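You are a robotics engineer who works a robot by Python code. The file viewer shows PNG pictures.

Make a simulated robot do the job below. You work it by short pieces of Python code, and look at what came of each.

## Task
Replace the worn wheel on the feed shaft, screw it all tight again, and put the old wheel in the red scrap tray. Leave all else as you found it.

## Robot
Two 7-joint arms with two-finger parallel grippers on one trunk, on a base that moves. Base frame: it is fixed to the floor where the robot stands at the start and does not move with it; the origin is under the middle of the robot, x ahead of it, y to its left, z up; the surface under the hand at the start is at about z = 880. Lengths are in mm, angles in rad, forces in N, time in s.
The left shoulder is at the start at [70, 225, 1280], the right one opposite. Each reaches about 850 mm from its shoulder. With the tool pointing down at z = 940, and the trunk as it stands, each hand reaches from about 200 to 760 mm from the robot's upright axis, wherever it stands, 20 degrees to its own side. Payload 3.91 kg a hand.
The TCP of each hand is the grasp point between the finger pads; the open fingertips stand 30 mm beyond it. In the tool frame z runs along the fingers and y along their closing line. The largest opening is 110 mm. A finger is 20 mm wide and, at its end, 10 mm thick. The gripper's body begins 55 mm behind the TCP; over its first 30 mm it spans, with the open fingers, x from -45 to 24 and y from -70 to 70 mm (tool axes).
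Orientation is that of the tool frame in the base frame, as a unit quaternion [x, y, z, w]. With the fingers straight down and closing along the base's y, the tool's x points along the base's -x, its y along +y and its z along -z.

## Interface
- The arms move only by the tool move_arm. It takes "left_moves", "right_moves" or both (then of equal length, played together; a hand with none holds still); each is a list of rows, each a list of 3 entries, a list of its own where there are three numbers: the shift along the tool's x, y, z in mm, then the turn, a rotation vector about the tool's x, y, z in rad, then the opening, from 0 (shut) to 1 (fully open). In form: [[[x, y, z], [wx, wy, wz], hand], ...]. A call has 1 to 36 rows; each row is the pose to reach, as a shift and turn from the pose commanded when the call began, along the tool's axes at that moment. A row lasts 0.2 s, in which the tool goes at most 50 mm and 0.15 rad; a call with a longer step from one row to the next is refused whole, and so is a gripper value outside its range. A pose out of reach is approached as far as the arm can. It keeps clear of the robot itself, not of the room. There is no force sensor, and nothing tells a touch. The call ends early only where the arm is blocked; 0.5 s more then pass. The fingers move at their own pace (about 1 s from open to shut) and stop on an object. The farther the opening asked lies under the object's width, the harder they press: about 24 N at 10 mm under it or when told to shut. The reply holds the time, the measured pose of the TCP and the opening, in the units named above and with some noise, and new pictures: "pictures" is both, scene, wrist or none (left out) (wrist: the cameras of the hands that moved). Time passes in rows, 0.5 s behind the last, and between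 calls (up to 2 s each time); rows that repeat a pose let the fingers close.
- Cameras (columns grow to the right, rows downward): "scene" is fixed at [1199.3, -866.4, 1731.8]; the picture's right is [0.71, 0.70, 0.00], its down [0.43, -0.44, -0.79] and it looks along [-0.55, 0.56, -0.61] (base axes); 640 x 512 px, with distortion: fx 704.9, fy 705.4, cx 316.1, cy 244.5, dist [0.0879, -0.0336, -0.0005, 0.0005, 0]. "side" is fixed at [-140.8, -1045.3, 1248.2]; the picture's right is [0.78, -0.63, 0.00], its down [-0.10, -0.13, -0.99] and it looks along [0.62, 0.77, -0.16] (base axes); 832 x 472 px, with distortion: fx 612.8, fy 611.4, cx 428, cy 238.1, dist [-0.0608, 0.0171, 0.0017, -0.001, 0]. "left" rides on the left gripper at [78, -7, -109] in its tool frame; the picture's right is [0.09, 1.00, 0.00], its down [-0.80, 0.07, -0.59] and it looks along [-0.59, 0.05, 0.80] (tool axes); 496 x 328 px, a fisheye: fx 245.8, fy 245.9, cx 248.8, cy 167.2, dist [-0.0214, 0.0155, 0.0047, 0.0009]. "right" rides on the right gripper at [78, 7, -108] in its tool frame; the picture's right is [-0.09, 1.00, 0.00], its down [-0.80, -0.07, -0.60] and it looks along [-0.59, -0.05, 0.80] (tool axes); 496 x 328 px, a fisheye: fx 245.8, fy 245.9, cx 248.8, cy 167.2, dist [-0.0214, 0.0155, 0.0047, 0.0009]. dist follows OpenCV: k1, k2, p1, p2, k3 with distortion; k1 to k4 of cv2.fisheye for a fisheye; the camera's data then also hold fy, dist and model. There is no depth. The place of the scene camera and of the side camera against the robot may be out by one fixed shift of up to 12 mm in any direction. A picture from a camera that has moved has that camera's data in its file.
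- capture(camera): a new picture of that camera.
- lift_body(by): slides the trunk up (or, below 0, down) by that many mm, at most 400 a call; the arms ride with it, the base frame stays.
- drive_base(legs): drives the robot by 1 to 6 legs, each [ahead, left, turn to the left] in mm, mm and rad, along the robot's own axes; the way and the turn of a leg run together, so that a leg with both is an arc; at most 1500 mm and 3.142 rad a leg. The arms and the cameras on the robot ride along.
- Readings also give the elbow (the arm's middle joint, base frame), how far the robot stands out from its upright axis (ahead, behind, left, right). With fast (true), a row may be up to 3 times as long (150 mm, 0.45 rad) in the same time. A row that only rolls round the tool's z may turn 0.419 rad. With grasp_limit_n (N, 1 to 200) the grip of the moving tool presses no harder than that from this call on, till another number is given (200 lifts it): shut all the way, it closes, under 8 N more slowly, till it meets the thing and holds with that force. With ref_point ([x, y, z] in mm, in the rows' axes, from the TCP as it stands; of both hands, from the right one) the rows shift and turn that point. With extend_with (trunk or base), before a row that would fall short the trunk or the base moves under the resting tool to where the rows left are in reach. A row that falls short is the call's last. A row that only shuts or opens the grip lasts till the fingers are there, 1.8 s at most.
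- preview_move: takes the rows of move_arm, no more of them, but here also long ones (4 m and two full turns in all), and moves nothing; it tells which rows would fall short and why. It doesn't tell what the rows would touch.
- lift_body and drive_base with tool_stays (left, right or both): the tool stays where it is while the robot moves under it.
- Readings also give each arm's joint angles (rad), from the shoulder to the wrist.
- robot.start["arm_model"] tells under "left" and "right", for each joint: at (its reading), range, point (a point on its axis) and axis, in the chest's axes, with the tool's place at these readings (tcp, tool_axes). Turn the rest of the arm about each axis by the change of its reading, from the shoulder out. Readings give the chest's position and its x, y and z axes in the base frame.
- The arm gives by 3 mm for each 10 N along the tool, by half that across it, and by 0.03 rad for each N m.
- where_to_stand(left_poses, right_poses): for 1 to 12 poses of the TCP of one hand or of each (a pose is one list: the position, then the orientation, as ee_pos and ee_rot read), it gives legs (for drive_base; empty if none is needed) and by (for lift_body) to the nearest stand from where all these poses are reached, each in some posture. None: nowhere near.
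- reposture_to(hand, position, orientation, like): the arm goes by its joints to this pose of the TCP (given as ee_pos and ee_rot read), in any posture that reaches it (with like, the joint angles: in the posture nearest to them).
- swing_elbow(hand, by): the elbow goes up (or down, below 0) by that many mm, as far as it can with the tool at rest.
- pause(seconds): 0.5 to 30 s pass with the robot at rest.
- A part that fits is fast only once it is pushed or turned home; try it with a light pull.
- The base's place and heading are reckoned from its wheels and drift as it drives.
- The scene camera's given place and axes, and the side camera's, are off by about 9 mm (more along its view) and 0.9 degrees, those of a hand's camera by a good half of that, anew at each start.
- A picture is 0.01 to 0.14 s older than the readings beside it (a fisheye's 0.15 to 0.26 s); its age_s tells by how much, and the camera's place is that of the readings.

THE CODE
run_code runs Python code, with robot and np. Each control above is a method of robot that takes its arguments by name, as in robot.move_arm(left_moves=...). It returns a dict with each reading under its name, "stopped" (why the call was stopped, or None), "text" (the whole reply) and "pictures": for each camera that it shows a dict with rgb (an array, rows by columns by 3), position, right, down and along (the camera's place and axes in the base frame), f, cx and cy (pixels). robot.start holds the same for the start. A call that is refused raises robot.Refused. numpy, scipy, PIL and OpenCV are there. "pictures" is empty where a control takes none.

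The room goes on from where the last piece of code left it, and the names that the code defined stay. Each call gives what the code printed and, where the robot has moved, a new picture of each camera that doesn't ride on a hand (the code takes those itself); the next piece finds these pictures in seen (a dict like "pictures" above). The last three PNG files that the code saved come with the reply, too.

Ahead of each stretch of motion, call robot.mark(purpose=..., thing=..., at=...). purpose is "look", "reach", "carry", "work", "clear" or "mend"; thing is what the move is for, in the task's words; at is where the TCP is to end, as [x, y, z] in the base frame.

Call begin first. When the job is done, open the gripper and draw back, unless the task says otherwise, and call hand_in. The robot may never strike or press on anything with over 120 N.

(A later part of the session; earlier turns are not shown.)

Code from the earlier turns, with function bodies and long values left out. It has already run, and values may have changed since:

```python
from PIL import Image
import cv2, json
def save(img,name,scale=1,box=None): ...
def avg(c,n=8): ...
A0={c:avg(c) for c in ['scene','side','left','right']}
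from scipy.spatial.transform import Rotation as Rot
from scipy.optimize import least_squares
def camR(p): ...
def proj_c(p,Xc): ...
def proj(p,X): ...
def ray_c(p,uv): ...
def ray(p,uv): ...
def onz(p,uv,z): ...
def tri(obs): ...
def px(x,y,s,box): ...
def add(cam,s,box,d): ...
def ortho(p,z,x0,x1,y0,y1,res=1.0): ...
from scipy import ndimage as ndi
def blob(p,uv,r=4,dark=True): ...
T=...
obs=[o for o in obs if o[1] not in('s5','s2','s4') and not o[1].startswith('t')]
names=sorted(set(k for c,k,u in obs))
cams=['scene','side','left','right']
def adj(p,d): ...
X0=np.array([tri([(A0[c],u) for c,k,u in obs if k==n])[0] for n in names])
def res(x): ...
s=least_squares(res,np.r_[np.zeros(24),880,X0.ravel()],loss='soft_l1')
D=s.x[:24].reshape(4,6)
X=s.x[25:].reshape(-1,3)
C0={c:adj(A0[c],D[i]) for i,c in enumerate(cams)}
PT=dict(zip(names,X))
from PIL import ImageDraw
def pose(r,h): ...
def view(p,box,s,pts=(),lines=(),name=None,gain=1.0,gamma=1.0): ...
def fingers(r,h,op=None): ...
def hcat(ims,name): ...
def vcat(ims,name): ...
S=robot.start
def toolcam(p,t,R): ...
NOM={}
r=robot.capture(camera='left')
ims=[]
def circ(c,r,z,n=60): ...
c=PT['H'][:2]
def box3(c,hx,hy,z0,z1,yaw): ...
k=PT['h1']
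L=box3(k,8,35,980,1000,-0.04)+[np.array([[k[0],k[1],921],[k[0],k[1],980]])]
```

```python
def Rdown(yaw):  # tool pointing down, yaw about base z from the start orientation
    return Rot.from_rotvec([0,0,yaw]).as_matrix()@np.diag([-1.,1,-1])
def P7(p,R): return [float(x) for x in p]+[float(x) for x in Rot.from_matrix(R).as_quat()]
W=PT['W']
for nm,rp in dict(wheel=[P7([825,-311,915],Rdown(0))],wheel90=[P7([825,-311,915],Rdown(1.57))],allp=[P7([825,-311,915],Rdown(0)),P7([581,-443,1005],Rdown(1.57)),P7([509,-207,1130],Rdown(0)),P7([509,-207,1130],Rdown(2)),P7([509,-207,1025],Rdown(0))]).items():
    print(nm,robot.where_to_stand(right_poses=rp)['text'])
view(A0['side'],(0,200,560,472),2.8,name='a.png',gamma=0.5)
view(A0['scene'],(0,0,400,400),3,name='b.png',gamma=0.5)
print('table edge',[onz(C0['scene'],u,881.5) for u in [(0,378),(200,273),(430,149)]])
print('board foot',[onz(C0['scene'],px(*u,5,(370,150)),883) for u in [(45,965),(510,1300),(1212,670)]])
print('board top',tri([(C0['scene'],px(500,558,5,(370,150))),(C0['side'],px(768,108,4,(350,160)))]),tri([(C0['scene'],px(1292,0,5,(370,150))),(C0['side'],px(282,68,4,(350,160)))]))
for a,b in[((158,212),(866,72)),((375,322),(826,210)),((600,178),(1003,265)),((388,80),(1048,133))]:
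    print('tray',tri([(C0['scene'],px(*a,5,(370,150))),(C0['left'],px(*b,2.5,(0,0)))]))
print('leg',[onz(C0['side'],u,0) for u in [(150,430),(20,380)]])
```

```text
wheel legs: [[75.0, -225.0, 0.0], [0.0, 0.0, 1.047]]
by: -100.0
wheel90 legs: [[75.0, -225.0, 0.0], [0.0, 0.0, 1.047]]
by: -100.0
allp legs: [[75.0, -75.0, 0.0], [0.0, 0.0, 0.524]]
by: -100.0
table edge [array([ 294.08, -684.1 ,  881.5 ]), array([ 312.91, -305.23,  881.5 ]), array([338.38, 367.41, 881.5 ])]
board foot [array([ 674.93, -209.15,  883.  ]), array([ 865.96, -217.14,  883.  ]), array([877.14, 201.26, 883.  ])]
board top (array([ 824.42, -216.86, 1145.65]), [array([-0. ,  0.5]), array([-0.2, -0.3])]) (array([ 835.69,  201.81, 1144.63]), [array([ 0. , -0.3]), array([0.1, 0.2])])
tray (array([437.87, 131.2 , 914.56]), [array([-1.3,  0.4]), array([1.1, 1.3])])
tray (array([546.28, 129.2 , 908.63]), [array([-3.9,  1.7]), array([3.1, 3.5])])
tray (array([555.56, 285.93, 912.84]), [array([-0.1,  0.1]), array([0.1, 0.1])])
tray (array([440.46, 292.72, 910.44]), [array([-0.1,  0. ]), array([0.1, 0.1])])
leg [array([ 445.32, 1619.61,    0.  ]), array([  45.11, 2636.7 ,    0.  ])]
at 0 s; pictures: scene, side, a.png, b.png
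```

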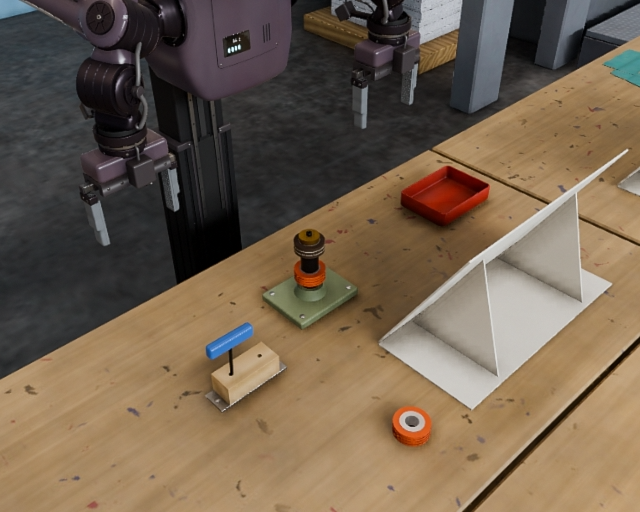

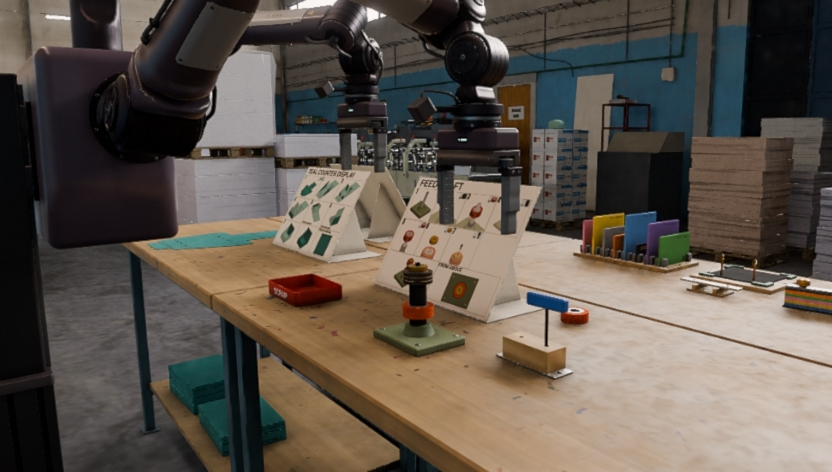

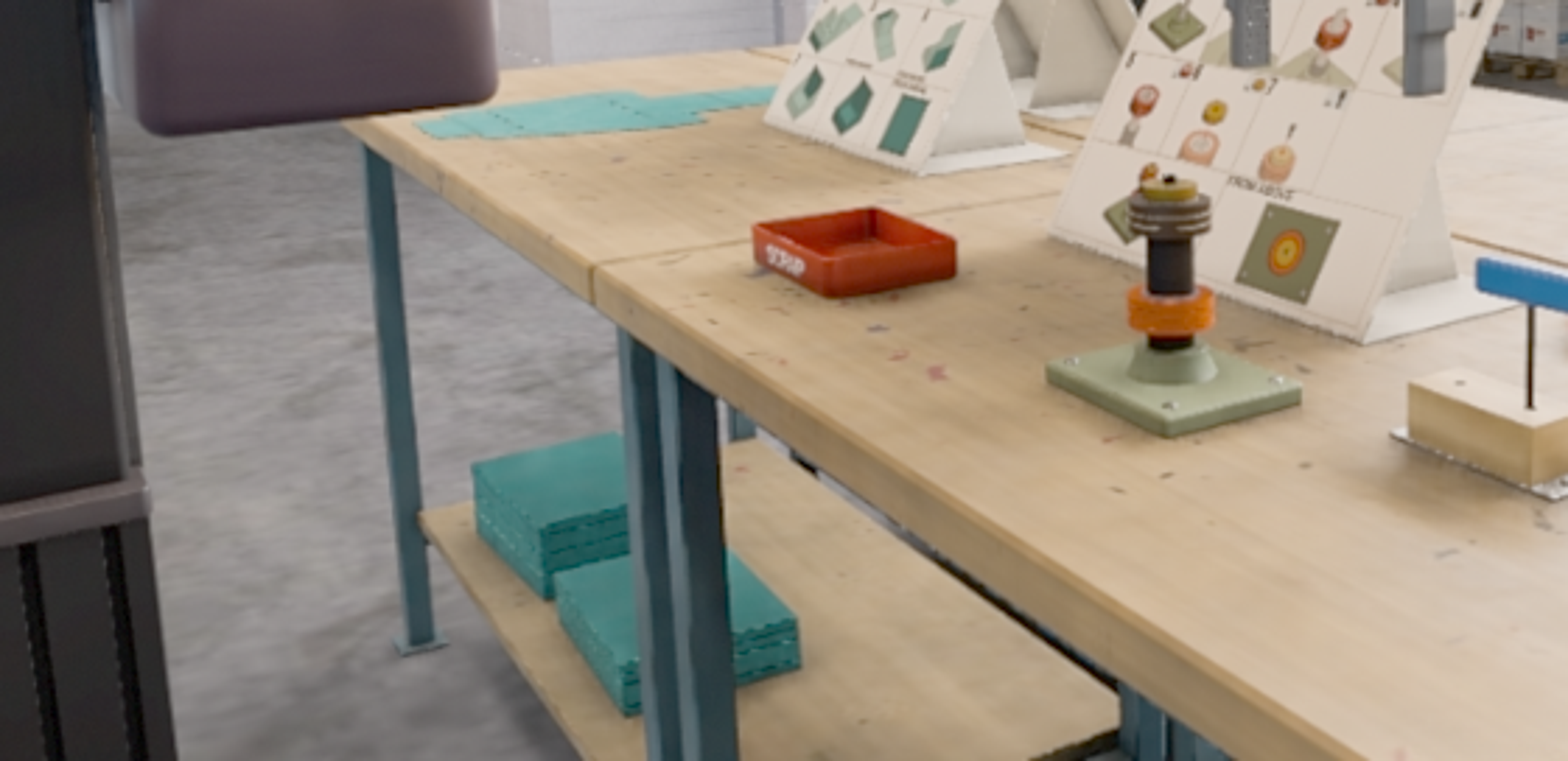

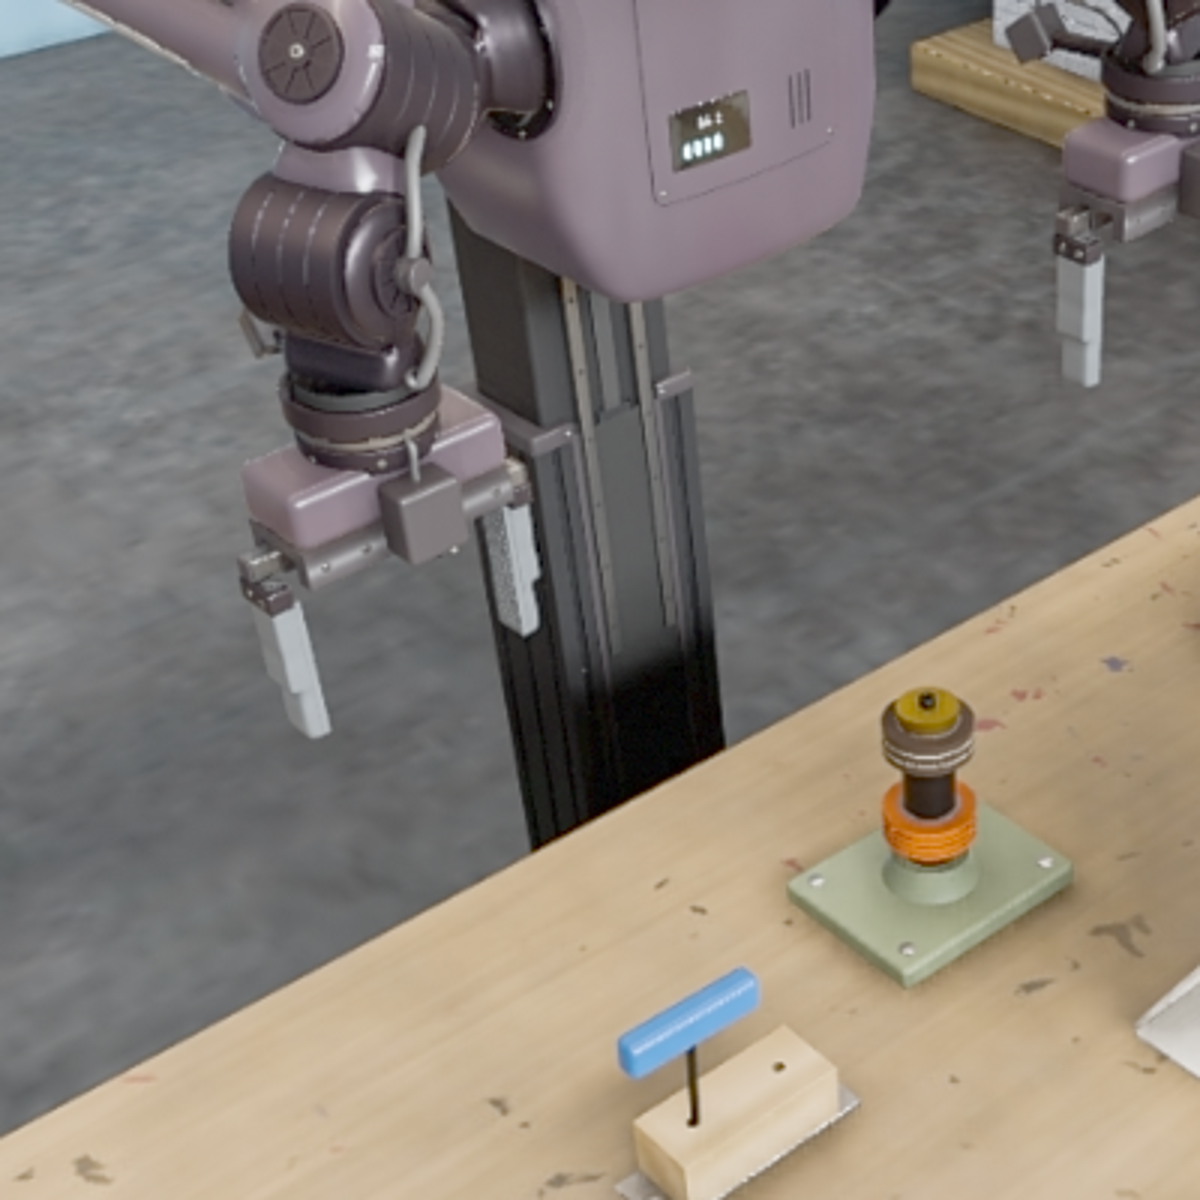

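```python
# ---- general BA ----
VIEWS={}; OBS=[]
for c in cams: VIEWS[c+'0']=(c,A0[c])
bad={('side','t4'),('scene','t5'),('right','t9')}
for c,k,u in obs:
    if (c,k) not in bad: OBS.append((c+'0',k,u))
# nominal mount (tool frame): position from the brief, axes from the data
MOUNT={'left':(np.array([78.,-7,-109]),NOM['left'][1]),'right':(np.array([78.,7,-108]),NOM['right'][1])}
def exact_mount(sg):
    a=np.deg2rad(5)*sg; s_,c_=0.5947,0.8040
    return np.array([[np.sin(a),np.cos(a),0],[-c_*np.cos(a),c_*np.sin(a),-s_],[-s_*np.cos(a),s_*np.sin(a),c_]])
for h,sg in(('left',1),('right',-1)):
    print(h,Rot.from_matrix(exact_mount(sg).T@NOM[h][1]).as_rotvec()*1000)
    u,s_,vt=np.linalg.svd(exact_mount(sg)); MOUNT[h]=(MOUNT[h][0],u@vt)
def tool_from_cam(h,p):
    R=camR(p).T@MOUNT[h][1]; return p['position']-R@MOUNT[h][0],R
for h in('left','right'):
    t,R=tool_from_cam(h,A0[h]); print(h,t,Rot.from_matrix(R@Rdown(0).T).as_rotvec()*1000,S[h+'_ee_pos'])
G={'left':[blob(A0['left'],px(*u,5,(80,195)),2) for u in [(144,161),(449,202),(1282,235),(1547,222)]],
   'right':[blob(A0['right'],px(u[0],u[1]-300,5,(80,195)),2) for u in [(113,479),(367,487),(1193,445),(1507,404)]]}
print(G)
for h in G:
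    q=dict(A0[h]); q['position']=MOUNT[h][0]; q['right'],q['down'],q['along']=MOUNT[h][1]
    for u in G[h]:
        r_=ray(q,u); print(h,q['position']+r_*(24-q['position'][0])/r_[0])
    FT={'left':[(313,73),(326,200),(1170,135),(1133,255)],'right':[(300,122),(336,240),(1146,52),(1135,172)]}
    for u in FT[h]: print('  tip',onz(q,px(*u,5,(100,110)),30))
```

```text
left [ 0.01  1.43 -2.69]
right [0.84 0.74 1.74]
left [ 511.26  -26.65 1210.31] [ 0.01 -1.43 -0.69] [512.5, -26.7, 1211.6]
right [ 411.46 -460.93 1156.6 ] [ 0.84  1.26 -0.26] [410.2, -460.1, 1155.8]
{'left': [array([108.44, 226.56]), array([169.19, 234.99]), array([336.04, 241.67]), array([389.16, 238.82])], 'right': [array([101.86, 230.54]), array([153.11, 231.94]), array([318.29, 223.61]), array([381. , 215.3])]}
left [ 24.   -43.34 -69.64]
left [ 24.   -24.14 -69.46]
left [ 24.    23.11 -69.01]
left [ 24.    42.69 -68.83]
  tip [  5.51 -57.58  30.  ]
  tip [-14.34 -57.67  30.  ]
  tip [ 6.09 56.64 30.  ]
  tip [-13.76  56.55  30.  ]
right [ 24.   -47.09 -64.53]
right [ 24.   -26.93 -64.36]
right [ 24.    22.11 -64.01]
right [ 24.    42.41 -63.9 ]
  tip [  8.94 -58.8   30.  ]
  tip [-10.24 -58.86  30.  ]
  tip [ 9.27 52.39 30.  ]
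  tip [-8.82 52.31 30.  ]
at 0 s; pictures: none, as the robot has not moved
```

```python
TOOLOBS=[]  # (hand, name or xyz, uv, sigma)
for h in G:
    for i,u in enumerate(G[h]): TOOLOBS.append((h,i,u,0.3))
    for X_,u in zip([(9.7,-55,30),(-9.7,-55,30),(9.7,55,30),(-9.7,55,30)],FT[h]): TOOLOBS.append((h,np.array(X_),px(*u,5,(100,110)),1.0))
# fingertips in fixed cameras: (fixed view, hand view, tool xyz, uv)
FIXT=[('scene0','right0',(-10,-65,30),px(204,578,6,(70,150))),('scene0','right0',(-10,-55,30),px(242,561,6,(70,150))),('scene0','right0',(-10,55,30),px(626,372,6,(70,150))),
('scene0','left0',(-10,-65,30),px(224,716,8,(335,40))),('scene0','left0',(-10,55,30),px(597,522,8,(335,40))),('scene0','left0',(10,55,30),px(527,495,8,(335,40))),
('side0','right0',(-10,55,30),px(773,620,6,(325,120))),('side0','right0',(10,-55,30),px(1056,683,6,(325,120))),('side0','right0',(-10,-65,30),px(1147,680,6,(325,120))),
('side0','left0',(-10,55,30),px(160,297,6,(325,120))),('side0','left0',(10,-55,30),px(297,313,6,(325,120))),('side0','left0',(-10,-65,30),px(358,311,6,(325,120)))]
CAL={c:np.zeros(6) for c in cams}
def handcam_tool(h,d):
    q=dict(A0[h]); q['position']=MOUNT[h][0]+d[:3]; q['right'],q['down'],q['along']=MOUNT[h][1]@Rot.from_rotvec(d[3:]).as_matrix().T; return q
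def cal(c,p,d=None,e=None):
    d=CAL[c] if d is None else d
    if c in('scene','side'): return adj(p,d)
    t,R=tool_from_cam(c,p)
    if e is not None: t=t+e[:3]; R=Rot.from_rotvec(e[3:]).as_matrix()@R
    q0=handcam_tool(c,d); q=dict(p); q['position']=t+R@q0['position']; q['right'],q['down'],q['along']=camR(q0)@R.T; return q
ZT=881.5; GS=np.array([24,-67,24,44.])
def BA(verbose=True,se=(0.3,0.001)):
    global ZT,GS,PT,EV
    names=sorted(set(k for v,k,u in OBS)); hv=[v for v in VIEWS if VIEWS[v][0] in('left','right')]
    X0=np.array([PT[n] if n in PT else tri([(cal(*VIEWS[v]),u) for v,k,u in OBS if k==n])[0] for n in names])
    byv={v:([names.index(k) for vv,k,u in OBS if vv==v],np.array([u for vv,k,u in OBS if vv==v])) for v in VIEWS}
    n0=29+6*len(hv)
    def res(x,show=False):
        D=dict(zip(cams,x[:24].reshape(4,6))); zt=x[24]; g=x[25:29]; E=dict(zip(hv,x[29:n0].reshape(-1,6))); X=x[n0:].reshape(-1,3)
        C={v:cal(c,p,D[c],E.get(v)) for v,(c,p) in VIEWS.items()}; r=[]
        for v,(ii,uu) in byv.items():
            if not len(ii): continue
            e=proj(C[v],X[ii])-uu; r.append(e.ravel()/0.3)
            if show: print(v,'rms %.2f'%np.sqrt((e**2).mean()),[(names[i],np.round(a,1).tolist()) for i,a in zip(ii,e) if np.abs(a).max()>0.8])
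        HT={h:handcam_tool(h,D[h]) for h in('left','right')}
        for h,k,u,sg in TOOLOBS:
            P_=[g[0],[-g[3],-g[2],g[2],g[3]][k],g[1]] if isinstance(k,int) else k
            e=proj(HT[h],P_)[0]-u; r.append(e/sg)
            if show and np.abs(e).max()>1.5*sg: print('tool',h,k,e)
        for fv,v,P_,u in FIXT:
            t,R=tool_from_cam(*VIEWS[v]); e=proj(C[fv],t+R@np.array(P_))[0]-u; r.append(e/0.8)
            if show and np.abs(e).max()>1.2: print('fixt',fv,v,P_,e)
        for c in cams:
            f=c in('scene','side'); r.append(D[c][:3]/(8 if f else 3)); r.append(D[c][3:]/(0.009 if f else 0.005))
        for v in hv: r.append(E[v][:3]/se[0]); r.append(E[v][3:]/se[1])
        r.append([(X[i,2]-zt)/0.2 for i,n in enumerate(names) if n[0] in 'ts']); r.append([(zt-880)/5,(g[0]-23.5)/2])
        return np.concatenate(r)
    s=least_squares(res,np.r_[np.concatenate([CAL[c] for c in cams]),ZT,GS,np.zeros(6*len(hv)),X0.ravel()],loss='soft_l1',x_scale='jac')
    x=s.x
    for i,c in enumerate(cams): CAL[c]=x[6*i:6*i+6]
    ZT=x[24]; GS=x[25:29]; PT.update(dict(zip(names,x[n0:].reshape(-1,3)))); EV=dict(zip(hv,x[29:n0].reshape(-1,6)))
    if verbose:
        res(x,True); print('zt',ZT,'GS',GS)
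        for c in cams: print(c,CAL[c][:3],CAL[c][3:]*1000)
        for v in hv: print(v,EV[v][:3],EV[v][3:]*1000)
        print({k:np.round(PT[k],1).tolist() for k in('H','W','h1','h2','A','C')})
BA()
from skimage import measure
```

```text
scene0 rms 0.17 []
side0 rms 0.17 []
left0 rms 0.18 []
right0 rms 0.19 []
fixt side0 left0 (10, -55, 30) [-1.22  0.38]
zt 880.4110507697046 GS [ 23.   -63.22  24.99  45.57]
scene [ 0.57 -6.47  3.42] [-7.56 12.32 -5.2 ]
side [-2.11 -5.5  -1.75] [ 0.37  1.96 -4.67]
left [2.42 0.45 3.82] [-3.41 -3.15  6.84]
right [-0.05  2.43  0.11] [-5.57  0.34  1.5 ]
left0 [-0.03 -0.09  0.37] [-0.22 -0.1   0.03]
right0 [ 0.04  0.17 -0.03] [-0.04 -0.02  0.1 ]
{'H': [508.3, -207.0, 1025.1], 'W': [824.0, -312.0, 902.4], 'h1': [578.4, -447.7, 919.5], 'h2': [580.9, -391.5, 919.8], 'A': [465.5, -261.6, 896.7], 'C': [552.1, -153.5, 895.8]}
Traceback (most recent call last):
  File "code10", line 57, in <module>
    from skimage import measure
ModuleNotFoundError: No module named 'skimage'
at 0 s; pictures: none, as the robot has not moved
```

```python
def contour(f,level,box):
    x0,y0,x1,y1=box; w=f[y0:y1,x0:x1]-level; P_=[]
    a,b=w[:,:-1],w[:,1:]; i,j=np.nonzero(a*b<0); P_.append(np.c_[j+a[i,j]/(a[i,j]-b[i,j]),i])
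    a,b=w[:-1],w[1:]; i,j=np.nonzero(a*b<0); P_.append(np.c_[j,i+a[i,j]/(a[i,j]-b[i,j])])
    return np.vstack(P_)+[x0,y0]
def rays(p,U): return np.array([ray(p,u) for u in U])
def edges_along(p,U,N,half=2.0,chan=None):
    """sub-pixel edge near each pixel U along normal N: centroid of colour gradient energy"""
    img=p['rgb'].astype(np.float32); ts=np.arange(-half-0.5,half+0.51,0.125); out=[];wt=[]
    for u,n in zip(U,N):
        tn=np.array([-n[1],n[0]])
        prof=0
        for k in(-0.7,0,0.7):
            xy=u+ts[:,None]*n+k*tn
            prof=prof+np.stack([ndi.map_coordinates(p['_sp'][c],[xy[:,1],xy[:,0]],order=3,prefilter=False) for c in range(3)],1)/3
        d=(prof[8:]-prof[:-8]); tt=ts[4:-4]
        g=np.abs(d@chan) if chan is not None else np.linalg.norm(d,axis=1)
        k=g.argmax()
        if k==0 or k==len(g)-1: out.append(np.nan); wt.append(0); continue
        w=np.clip(g-0.6*g[k],0,None); w[np.abs(tt-tt[k])>1.2]=0
        out.append((w*tt).sum()/w.sum()); wt.append(g[k])
    return np.array(out),np.array(wt)
def prep(p):
    if '_sp' not in p: p['_sp']=[ndi.spline_filter(p['rgb'][...,c].astype(float),3) for c in range(3)]
    return p
from scipy.spatial import ConvexHull
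def sil_box(p,c,R,hs,rad,step=1.5):
    """silhouette samples (pixels, normals) of a rounded box"""
    sph=np.array([[np.cos(a)*np.cos(b),np.sin(a)*np.cos(b),np.sin(b)] for a in np.arange(0,6.28,0.3927) for b in np.arange(-1.57,1.58,0.3927)])
    V=np.array([[i,j,k] for i in(-1,1) for j in(-1,1) for k in(-1,1)])*(np.array(hs)-rad)
    X=((V[:,None]+sph[None]*rad).reshape(-1,3))@R.T+c
    ax=(c-p['position']); ax/=np.linalg.norm(ax); e1=np.cross(ax,[0.3,0.5,0.8]); e1/=np.linalg.norm(e1); e2=np.cross(ax,e1)
    Y=X-p['position']; uv=np.c_[Y@e1,Y@e2]/(Y@ax)[:,None]
    H=X[ConvexHull(uv).vertices]; H=np.vstack([H,H[:1]])
    L=np.r_[0,np.cumsum(np.linalg.norm(np.diff(proj(p,H),axis=0),axis=1))]
    s=np.arange(0,L[-1],step); Q=lambda s:np.c_[[np.interp(s%L[-1],L,H[:,k]) for k in range(3)]].T
    U=proj(p,Q(s)); T_=proj(p,Q(s+0.3))-proj(p,Q(s-0.3)); T_/=np.linalg.norm(T_,axis=1)[:,None]
    return U,np.c_[T_[:,1],-T_[:,0]]
def sdf_ray_box(o,D_,c,R,hs,rad):
    o2=(o-c)@R; d2=D_@R; t0=-(d2@o2); lo=t0-60; hi=t0+60
    def f(t):
        q=np.abs(o2+t[:,None]*d2)-(np.array(hs)-rad)
        return np.linalg.norm(np.maximum(q,0),axis=1)+np.minimum(q.max(1),0)-rad
    for i in range(32):
        a=lo+(hi-lo)*0.382; b=lo+(hi-lo)*0.618; m=f(a)<f(b); hi=np.where(m,b,hi); lo=np.where(m,lo,a)
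    return f((lo+hi)/2),t0
def line_pts(p,A_,B_,half=4,step=1.0):
    """centre of a dark line between 3D points A_,B_"""
    prep(p); a,b=proj(p,[A_,B_]); n=max(int(np.linalg.norm(b-a)/step),3); U=proj(p,np.linspace(A_,B_,n))
    t=(b-a)/np.linalg.norm(b-a); nn=np.array([t[1],-t[0]]); ts=np.arange(-half,half+.01,0.125); out=[]
    for u in U:
        xy=u+ts[:,None]*nn; g=sum(ndi.map_coordinates(p['_sp'][c],[xy[:,1],xy[:,0]],order=3,prefilter=False) for c in range(3))/3
        k=g.argmin()
        if k<6 or k>len(g)-7: continue
        l,r_=g[:k].max(),g[k:].max()
        if min(l,r_)-g[k]<12: continue
        i=k
        while i>0 and g[i]<(l+g[k])/2: i-=1
        j=k
        while j<len(g)-1 and g[j]<(r_+g[k])/2: j+=1
        tl=np.interp((l+g[k])/2,[g[i+1],g[i]],[ts[i+1],ts[i]]); tr=np.interp((r_+g[k])/2,[g[j-1],g[j]],[ts[j-1],ts[j]])
        out.append(np.r_[u+nn*(tl+tr)/2,tr-tl])
    return np.array(out).reshape(-1,3)
def line_res(o,D_,c,ax):
    n=np.cross(D_,ax); n/=np.linalg.norm(n,axis=1)[:,None]; return n@(c-o)
# key frame: origin handle centre, x along the handle, y across, z down the shank
KH=np.array([36.,7.,9.5]); KR=3.0
def fit_key(views,c,R,zr=(14,55),free=False,hviews=None,its=3):
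    global KH,KR
    for it in range(its):
        data=[]
        for i,p in enumerate(views):
            prep(p); Dh=np.zeros((0,3))
            if hviews is None or i in hviews:
                U,N=sil_box(p,c,R,KH,KR); o,w=edges_along(p,U,N,half=2.5 if it==0 else 1.5); ok=np.isfinite(o)&(w>12)
                Dh=rays(p,(U+N*o[:,None])[ok])
            z=zr[i] if isinstance(zr,list) else zr
            lp=line_pts(p,c+R[:,2]*z[0],c+R[:,2]*z[1]) if z else np.zeros((0,3))
            data.append((p,Dh,rays(p,lp[:,:2]).reshape(-1,3),lp))
        def res(x,split=False):
            cc=c+x[:3]; RR=Rot.from_rotvec(x[3:6]).as_matrix()@R; hs=KH+(x[6:9] if free else 0); rad=KR+(x[9] if free else 0); r=[]
            for p,Dh,Dl,lp in data:
                sc=p['f']/np.linalg.norm(cc-p['position'])
                r.append(sdf_ray_box(p['position'],Dh,cc,RR,hs,rad)[0]*sc/0.3 if len(Dh) else np.zeros(0))
                r.append(line_res(p['position'],Dl,cc,RR[:,2])*sc/0.15 if len(Dl) else np.zeros(0))
            return r if split else np.concatenate(r+[x[:3]/20,x[3:6]/0.3])
        s=least_squares(res,np.zeros(10 if free else 6),loss='cauchy',x_scale=[1,1,1,.02,.02,.02,1,1,1,1][:10 if free else 6],diff_step=None)
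        rr=res(s.x,True); x=s.x; c=c+x[:3]; R=Rot.from_rotvec(x[3:6]).as_matrix()@R
        if free: KH=KH+x[6:9]; KR=float(np.clip(KR+x[9],1,5))
    print('key c',c,'axis',R[:,2].round(4).tolist(),'xdir',R[:,0].round(4).tolist(),KH,KR,[(len(a),round(float(np.median(a)),2),round(float(np.median(np.abs(a))),2)) for a in rr if len(a)])
    print('shank width mm',[round(float(np.median(d[3][:,2])*np.linalg.norm(c+R[:,2]*30-d[0]['position'])/d[0]['f']),2) for d in data if len(d[3])])
    return c,R
C1={c:cal(c,A0[c]) for c in cams}
kc=np.array([579.5,-443.5,990.5]); kR=Rdown(np.pi/2-0.04)
ax=PT['h1']-kc; ax/=np.linalg.norm(ax); kR=Rot.from_rotvec(np.cross(kR[:,2],ax)).as_matrix()@kR
kc,kR=fit_key([C1[c] for c in cams],kc,kR,zr=[(20,62),(14,62),(32,62),(32,62)],free=True,its=4)
def keylines(p,c,R,L=70):
    U,N=sil_box(p,c,R,KH,KR,0.7); X=p['position']+rays(p,U)*300
    return [np.vstack([X,X[:1]]),np.linspace(c+R[:,2]*10,c+R[:,2]*L,10)]
hcat([view(C1[c],b,7,lines=keylines(C1[c],kc,kR)) for c,b in zip(cams,[(200,315,260,390),(520,280,580,355),(10,85,70,130),(235,150,305,210)])],'a.png')
```

```text
key c [ 580.46 -443.92  991.12] axis [-0.0239, -0.034, -0.9991] xdir [-0.0412, -0.9985, 0.0349] [39.63  7.95 11.04] 5.0 [(84, 0.54, 0.54), (19, -0.04, 0.47), (61, -0.07, 0.52), (29, -0.16, 0.25), (50, -0.22, 0.98), (10, 0.11, 0.2), (87, -0.57, 0.78), (11, 0.66, 0.66)]
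shank width mm [4.82, 4.45, 4.42, 3.91]
at 0 s; pictures: a.png
```

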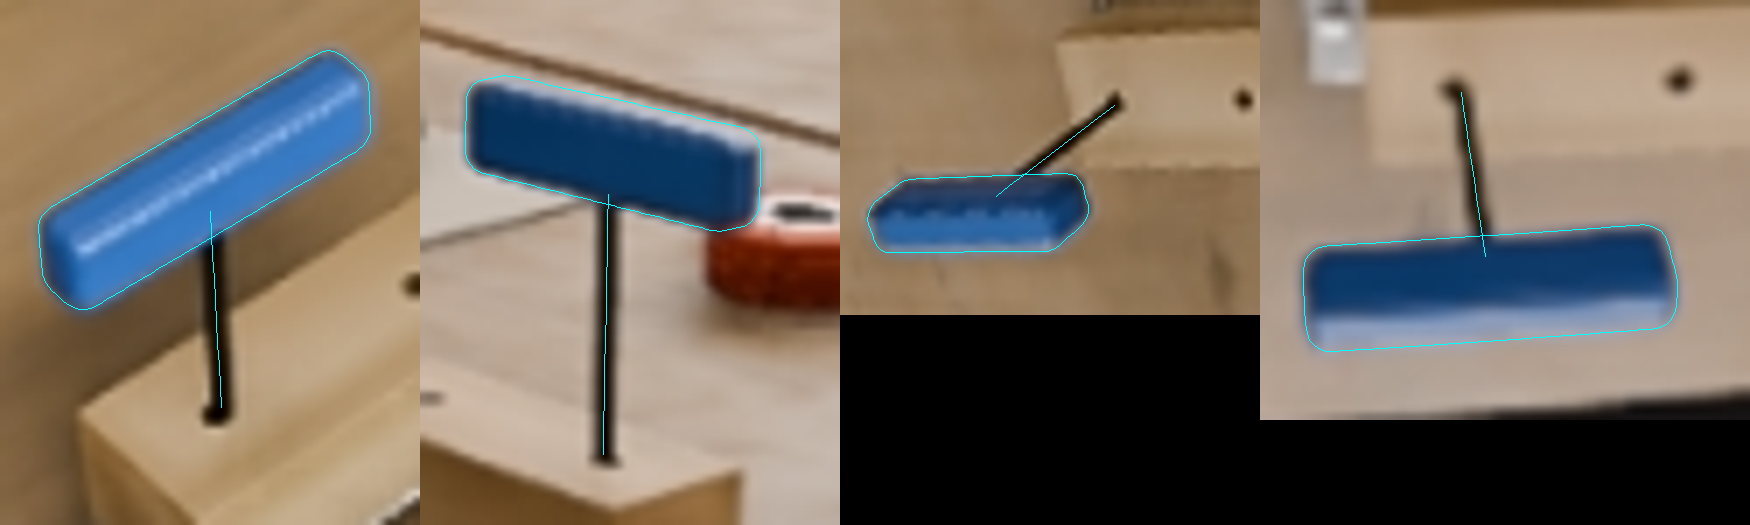

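```python
from scipy.interpolate import CubicSpline, PchipInterpolator
from scipy.spatial.transform import Slerp
KH=np.array([39.8,8.,11.]); KR=5.0
CMD={h:tool_from_cam(h,A0[h]) for h in('left','right')}
CMD={h:((CMD[h][0]+np.array(S[h+'_ee_pos']))/2,Rdown(0)) for h in CMD}
OPEN={'left':1.0,'right':1.0}; LAST=S; LOG=[]
def dense(h,wps,blend=25.):
    """waypoints (p,R,open) -> dense poses with rounded corners"""
    W_=[(CMD[h][0],CMD[h][1],OPEN[h])]+[(np.array(w[0],float),w[1],w[2]) for w in wps]
    Ps=[];Qs=[];Os=[]
    for (p0,R0,o0),(p1,R1,o1) in zip(W_[:-1],W_[1:]):
        w=Rot.from_matrix(R0.T@R1).as_rotvec(); L=max(np.linalg.norm(p1-p0),np.linalg.norm(w)*300,1e-3); n=max(int(L),2)
        for s in np.arange(n)/n:
            Ps.append(p0+s*(p1-p0)); Qs.append(Rot.from_matrix(R0@Rot.from_rotvec(w*s).as_matrix()).as_quat()); Os.append(o0+s*(o1-o0))
    Ps.append(W_[-1][0]); Qs.append(Rot.from_matrix(W_[-1][1]).as_quat()); Os.append(W_[-1][2])
    Qs=np.array(Qs)
    for i in range(1,len(Qs)):
        if Qs[i]@Qs[i-1]<0: Qs[i]*=-1
    A_=np.c_[np.array(Ps),Qs,Os]; k=int(min(blend,len(A_)//2-1))
    if len(wps)>1 and k>1:
        B_=np.vstack([2*A_[0]-A_[k:0:-1],A_,2*A_[-1]-A_[-2:-k-2:-1]]); B_=ndi.uniform_filter1d(B_,2*(k//2)+1,axis=0); A_=ndi.uniform_filter1d(B_,2*(k//2)+1,axis=0)[k:-k]
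    return A_
def sample(A_,n):
    u=np.arange(1,n+1)/n; a=min(0.45,2.5/n); v=1/(1-a)
    s=np.where(u<a,v*u*u/(2*a),np.where(u>1-a,1-v*(1-u)**2/(2*a),v*(u-a/2)))
    B_=np.c_[[np.interp(s*(len(A_)-1),np.arange(len(A_)),A_[:,k]) for k in range(8)]].T
    return [(b[:3],Rot.from_quat(b[3:7]).as_matrix(),float(np.clip(b[7],0,1))) for b in B_]
def nrows(A_,v): 
    L=len(A_); return int(max(np.ceil(L/v+2.5),np.ceil(L/v/0.55) if L/v<3 else 0,2))
def torows(h,poses):
    p0,R0=CMD[h]; rows=[]; prev=np.zeros(3)
    for p,R,o in poses:
        w=Rot.from_matrix(R0.T@R).as_rotvec(); a=np.linalg.norm(w)
        if a>1e-6:
            c=[w,w*(a-2*np.pi)/a,w*(a+2*np.pi)/a]; w=min(c,key=lambda x:np.linalg.norm(x-prev))
        prev=w; rows.append([[round(float(x),3) for x in R0.T@(p-p0)],[round(float(x),5) for x in w],o])
    return rows
def report(r,hands=('left','right')):
    print('t',r.get('t'),'stopped',r['stopped'])
    for h in hands:
        t,R=pose(r,h); print(' ',h,'pos',t,'-cmd',t-CMD[h][0],'rot-cmd mrad',Rot.from_matrix(R@CMD[h][1].T).as_rotvec()*1000,'open',r[h+'_opening'],'q',np.array(r[h+'_joint angles']))
def send(poses,preview=False,quiet=False,**kw):
    global LAST
    args={h+'_moves':torows(h,ps) for h,ps in poses.items()}
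    if preview:
        r=robot.preview_move(**args); print(r['text']); return r
    r=robot.move_arm(**args,**kw); LAST=r
    for h,ps in poses.items(): CMD[h]=(ps[-1][0].copy(),ps[-1][1].copy()); OPEN[h]=ps[-1][2]
    LOG.append((r['t'],{h:(CMD[h],pose(r,h)) for h in CMD}))
    if r['stopped'] or 'short' in r['text']: print(r['text'])
    if not quiet: report(r,list(poses))
    return r
def go(left=None,right=None,v=40.,blend=25.,preview=False,hold=0,**kw):
    D_={h:dense(h,w,blend) for h,w in(('left',left),('right',right)) if w}
    n=max(nrows(A_,v) for A_ in D_.values())
    ps={h:sample(A_,n) for h,A_ in D_.items()}
    for h in ps: ps[h]+= [ps[h][-1]]*hold
    return send(ps,preview,**kw)
def mark(purpose,thing,at): robot.mark(purpose=purpose,thing=thing,at=[round(float(x),1) for x in at])
pre=kc-kR[:,2]*58
go(right=[([500,-452,1110],Rdown(0.9),0.6),(pre,kR,0.4)],left=[([520,10,1065],Rdown(0),0.75)],preview=True)
# preview of whole key stroke at the shaft
Hs=PT['H']+[0,0,75]
ps=[(pre,kR,0.4),(pre+[0,0,60],Rdown(1.5),0.4),(Hs,Rdown(0.5),0.4)]+[(Hs,Rdown(y),0.4) for y in [-0.3,1,2,3,4,4.6,5.0,5.3,5.6]]
r=send({'right':ps},preview=True); print(r.keys())
```

```text
every row is in reach
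every row is in reach
dict_keys(['stopped', 'text', 'every row is in reach', 'pictures'])
at 0 s; pictures: scene, side
```

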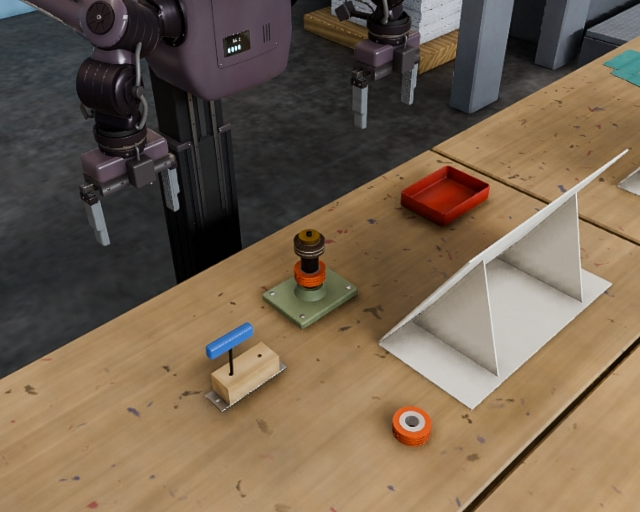

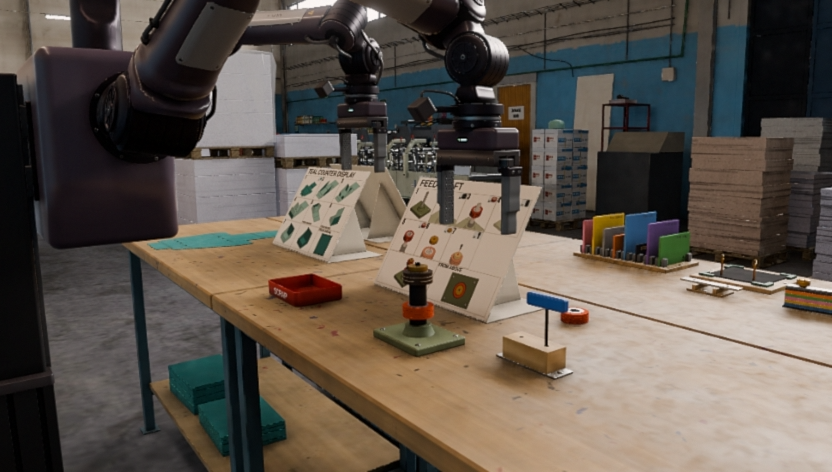

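```python
mark('reach','hex key',kc+kR[:,2]*28)
r=go(right=[(pre+[-14,0,28],Rot.from_rotvec([0,0,-0.12]).as_matrix()@kR,0.45),(pre,kR,0.4)],left=[([520,10,1065],Rdown(0),0.75)])
def snap(cs=('scene','side','left','right'),n=4): return {c:avg(c,n) for c in cs}
A1=snap()
for h in('left','right'):
    t,R=tool_from_cam(h,A1[h]); print(h,'cam-based',t,t-CMD[h][0],Rot.from_matrix(R@CMD[h][1].T).as_rotvec()*1000)
print(r['chest position'],r['chest axes'],r['robot x, y, heading'])
C={c:cal(c,A1[c]) for c in cams}
view(C['right'],(0,0,496,328),3,lines=keylines(C['right'],kc,kR),pts=list(PT.values()),name='a.png')
view(C['left'],(0,0,496,328),3,pts=list(PT.values()),name='b.png')
```

```text
t 4.9 stopped None
  left pos [ 516.7   11.3 1066.6] -cmd [-3.3  1.3  1.6] rot-cmd mrad [ 4. -2.  0.] open 83.0 q [ 2.06  0.11 -2.09  1.45 -1.17  0.52  2.9 ]
  right pos [ 581.7 -440.8 1052.1] -cmd [-0.15  1.15  3.03] rot-cmd mrad [ 3.31  2.1  -5.17] open 44.1 q [-0.99  2.55  0.39  1.14 -1.02  0.74  0.51]
left cam-based [ 517.46   11.35 1065.57] [-2.54  1.35  0.57] [ 3.28 -0.58 -0.15]
right cam-based [ 581.21 -440.15 1051.76] [-0.64  1.8   2.69] [ 6.02 -0.26 -4.84]
[6.1, -2.4, 1279.1] [[1.0, 0.0, -0.0048], [0.0, 1.0, 0.0015], [0.0048, -0.0015, 1.0]] [-1.4, 0.4, 0.001]
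at 5 s; pictures: scene, side, a.png, b.png
```

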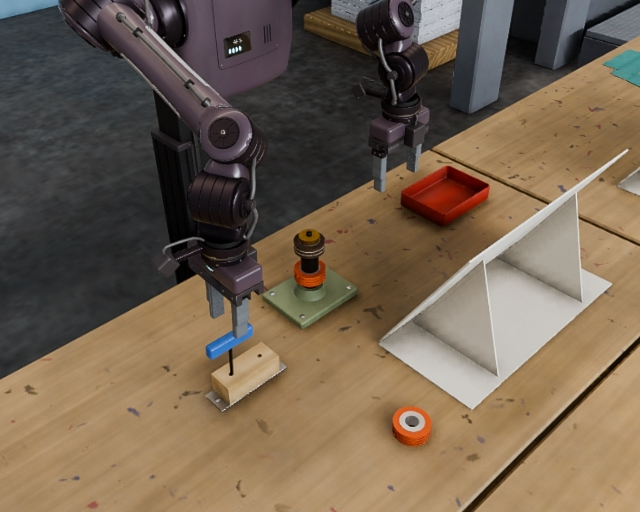

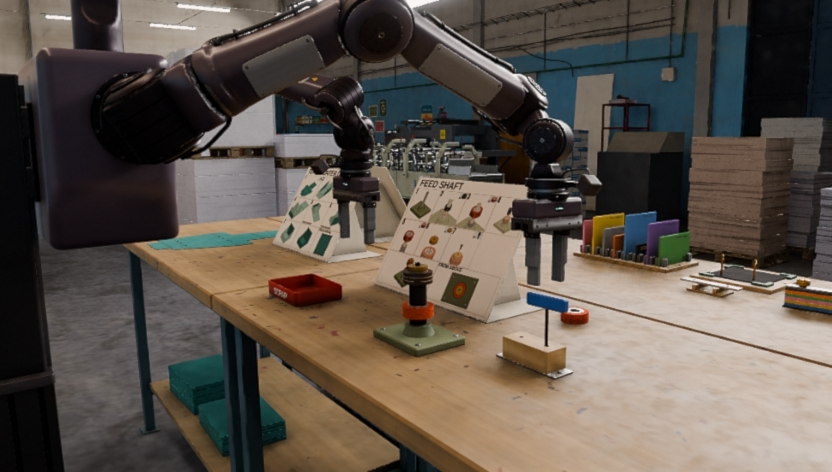

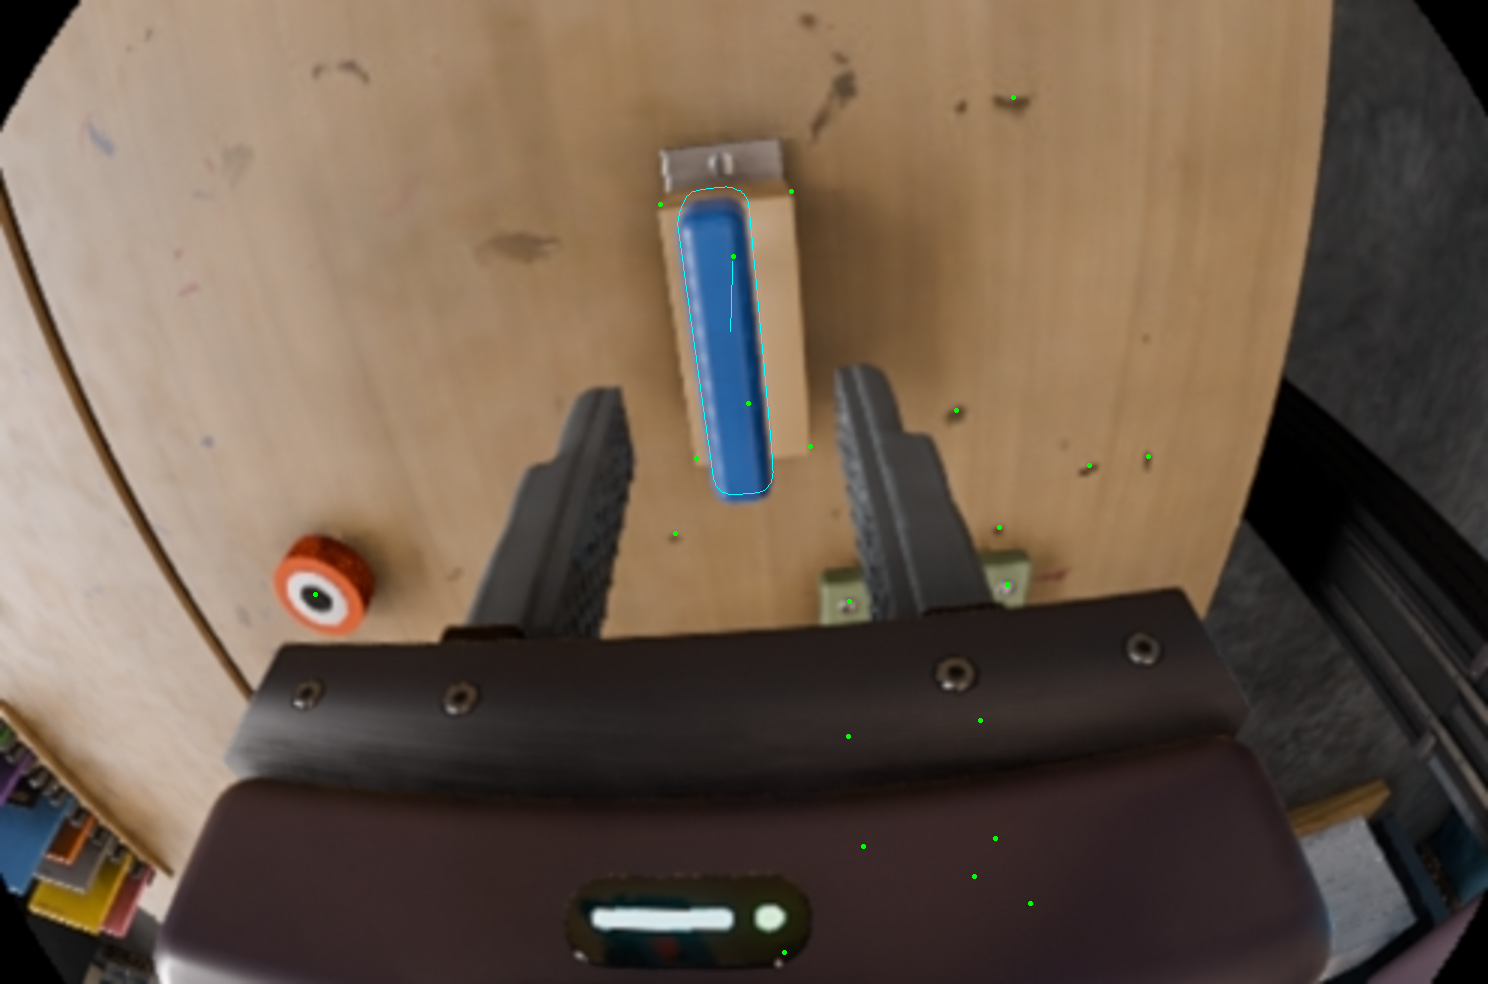

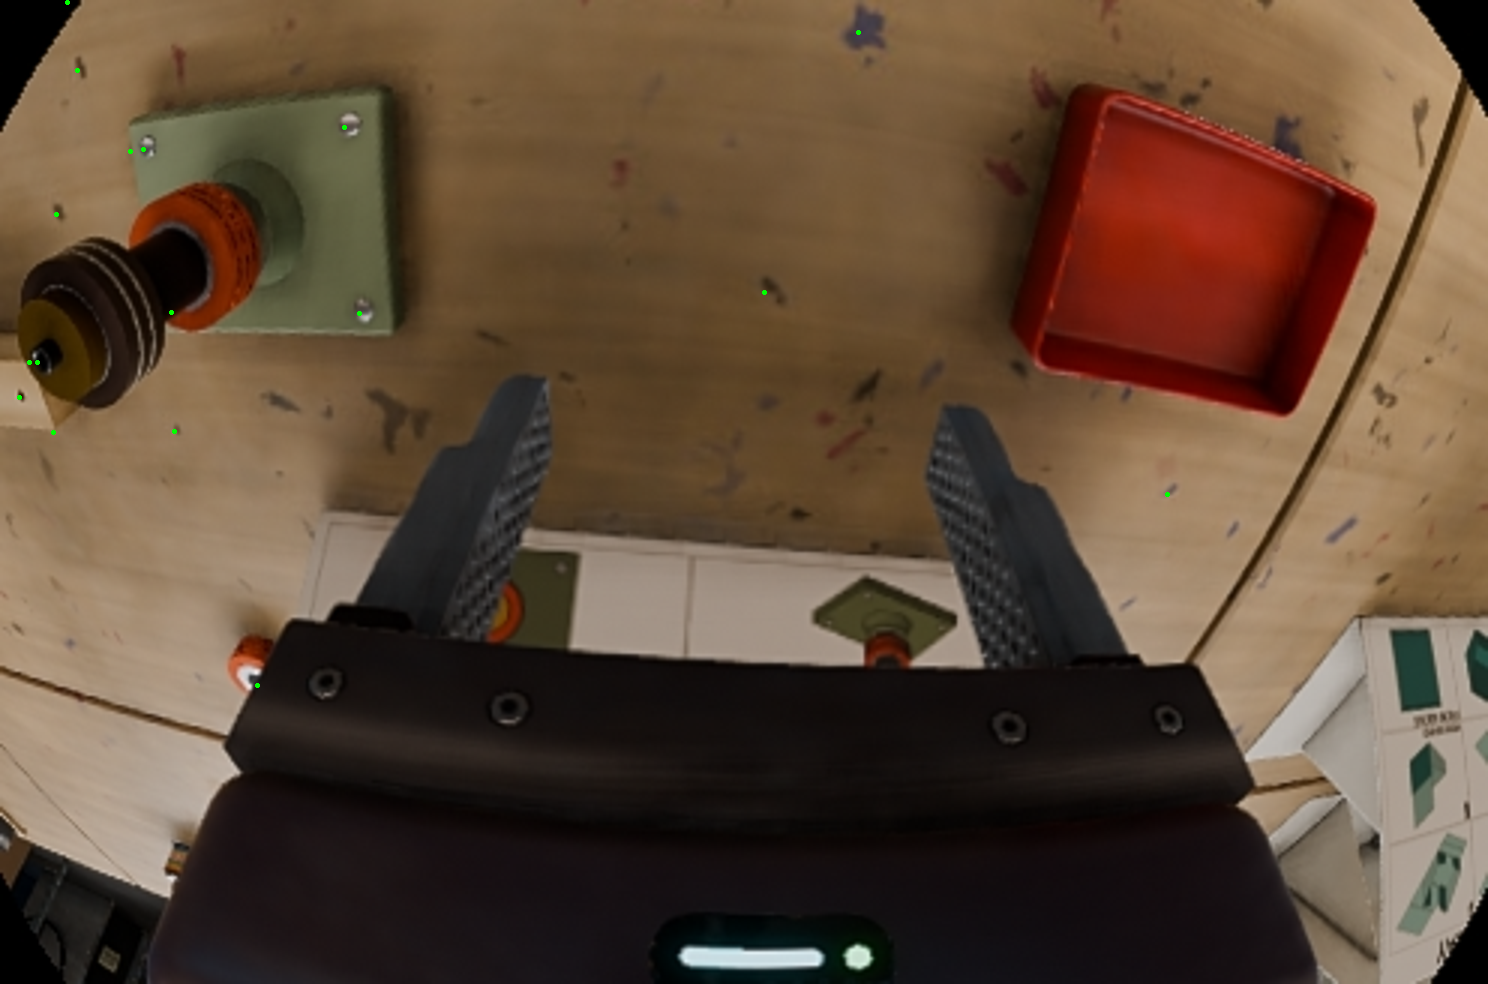

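```python
def gray(p):
    if '_g' not in p: p['_g']=np.log(p['rgb'].astype(np.float32).mean(2)+8)
    return p['_g']
def patch(p,X,half,res):
    a=np.arange(-half,half+1e-6,res); Xg,Yg=np.meshgrid(a,a,indexing='ij')
    uv=proj(p,np.c_[Xg.ravel()+X[0],Yg.ravel()+X[1],np.full(Xg.size,X[2])]).reshape(len(a),len(a),2).astype(np.float32)
    H_,W_=p['rgb'].shape[:2]
    if uv[...,0].min()<1 or uv[...,1].min()<1 or uv[...,0].max()>W_-2 or uv[...,1].max()>H_-2: return None
    return cv2.remap(gray(p),uv[...,0],uv[...,1],cv2.INTER_CUBIC)
def track(pr,ur,z,pn,X=None,half=9,search=6,thr=0.85):
    Xr=onz(pr,ur,z); X=Xr if X is None else X; res=0.5
    if (X-pn['position'])@pn['along']<20: return None
    a=patch(pr,Xr,half,res); b=patch(pn,X,half+search,res)
    if a is None or b is None: return None
    a=cv2.GaussianBlur(a,(0,0),1.5); b=cv2.GaussianBlur(b,(0,0),1.5)
    m=cv2.matchTemplate(b,a,cv2.TM_CCOEFF_NORMED); i,j=np.unravel_index(m.argmax(),m.shape)
    if m[i,j]<thr or min(i,j)==0 or max(i,j)==len(m)-1: return None
    k=int(search/res); w=b[i:i+len(a),j:j+len(a)]
    if not 0.5<w.std()/a.std()<2: return None
    di=(m[i-1,j]-m[i+1,j])/(2*(m[i-1,j]-2*m[i,j]+m[i+1,j])); dj=(m[i,j-1]-m[i,j+1])/(2*(m[i,j-1]-2*m[i,j]+m[i,j+1]))
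    return proj(pn,X+[(i+di-k)*res,(j+dj-k)*res,0])[0]
REF={}
def seed(v,nmax=30,region=(320,900,-750,330)):
    p=cal(*VIEWS[v]); o=ortho(p,ZT,*region); g=np.log(o.mean(2)+8)
    wood=(o[...,0]>o[...,1]*1.08)&(o[...,0]<o[...,1]*1.5)&(o[...,1]>o[...,2]*1.1)&(o[...,1]<o[...,2]*2)&(o.mean(2)>55)
    d=cv2.GaussianBlur(g,(0,0),6)-cv2.GaussianBlur(g,(0,0),1.8)
    ring=np.zeros((29,29),np.float32); cv2.circle(ring,(14,14),12,1,3); ring/=ring.sum()
    gb=cv2.GaussianBlur(g,(0,0),1); m1=cv2.filter2D(gb,-1,ring); sd=np.sqrt(np.maximum(cv2.filter2D(gb*gb,-1,ring)-m1*m1,0))
    ok=(d==ndi.maximum_filter(d,15))&(d>0.05)&(cv2.filter2D(wood.astype(np.float32),-1,ring)>0.97)&(sd<0.05)
    i,j=np.nonzero(ok); n=0
    for k in np.argsort(-d[i,j]):
        X=np.array([i[k]+region[0],j[k]+region[2],ZT],float)
        if any(np.linalg.norm(PT[q][:2]-X[:2])<12 for q in REF) or X[0]<325+0.042*X[1]+12: continue
        nm='tt%d'%len(REF); u=proj(p,X)[0]; REF[nm]=(v,u); PT[nm]=X; OBS.append((v,nm,u)); n+=1
        if n>=nmax: break
    return n
def trackall(v,search=6):
    pn=cal(*VIEWS[v]); n=0
    for nm,(vr,ur) in REF.items():
        if vr==v or any(o[0]==v and o[1]==nm for o in OBS): continue
        u=track(cal(*VIEWS[vr]),ur,ZT,pn,PT[nm],search=search)
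        if u is not None: OBS.append((v,nm,u)); n+=1
    return n
OBS[:]=[o for o in OBS if not (o[1][0] in 'ts')]
VIEWS['left1']=('left',A1['left']); VIEWS['right1']=('right',A1['right'])
for v in['right1','left1','right0','left0']: print(v,seed(v,18))
for v in VIEWS: print(v,trackall(v))
cnt={}
for v,k,u in OBS: cnt[k]=cnt.get(k,0)+1
OBS[:]=[o for o in OBS if cnt[o[1]]>1]
for k in list(REF):
    if cnt[k]<2: REF['x'+k]=REF.pop(k); PT['x'+k]=PT[k]
XREF={k:REF.pop(k) for k in list(REF) if k[0]=='x'}
for k,u in dict(mm=(792,196),pm=(659,210),pp=(694,465),mp=(807,454),A=(1005,588),B=(849,606),W=(317,597)).items(): OBS.append(('right1',k,px(*u,3,(0,0))))
for k,u in dict(A=(147,146),D=(350,124),C=(364,311)).items(): OBS.append(('left1',k,px(*u,3,(0,0))))
import time; t0=time.time(); BA(); print(time.time()-t0,len(OBS))
```

```text
right1 15
left1 18
right0 15
left0 13
scene0 36
side0 11
left0 30
right0 17
left1 16
right1 2
scene0 rms 0.13 []
side0 rms 0.16 []
left0 rms 0.12 []
right0 rms 0.16 [('mp', [0.9, 0.2])]
left1 rms 0.08 []
right1 rms 0.15 []
zt 879.89067747625 GS [ 22.09 -62.53  25.49  46.48]
scene [ 1.29 -6.35  1.72] [-9.26 12.43 -3.46]
side [ 0.95 -7.85 -0.58] [ 1.4   6.13 -6.67]
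left [ 2.64 -0.06  3.69] [-6.51 -3.16  3.96]
right [ 0.08  2.51 -0.11] [-6.51  1.26  0.71]
left0 [-0.6   0.38  1.64] [0.06 0.52 0.21]
right0 [ 0.24  0.7  -0.17] [-0.77 -0.5   0.2 ]
left1 [ 0.34 -1.31  1.38] [ 0.24 -0.44 -0.26]
right1 [-0.24 -0.54 -0.98] [-0.35  0.87 -0.12]
{'H': [508.1, -206.2, 1025.1], 'W': [823.6, -310.3, 901.3], 'h1': [578.7, -446.6, 919.1], 'h2': [581.0, -390.4, 919.4], 'A': [465.3, -260.6, 896.4], 'C': [551.9, -152.0, 895.7]}
11.36074709892273 212
at 5 s; pictures: none, as the robot has not moved
```

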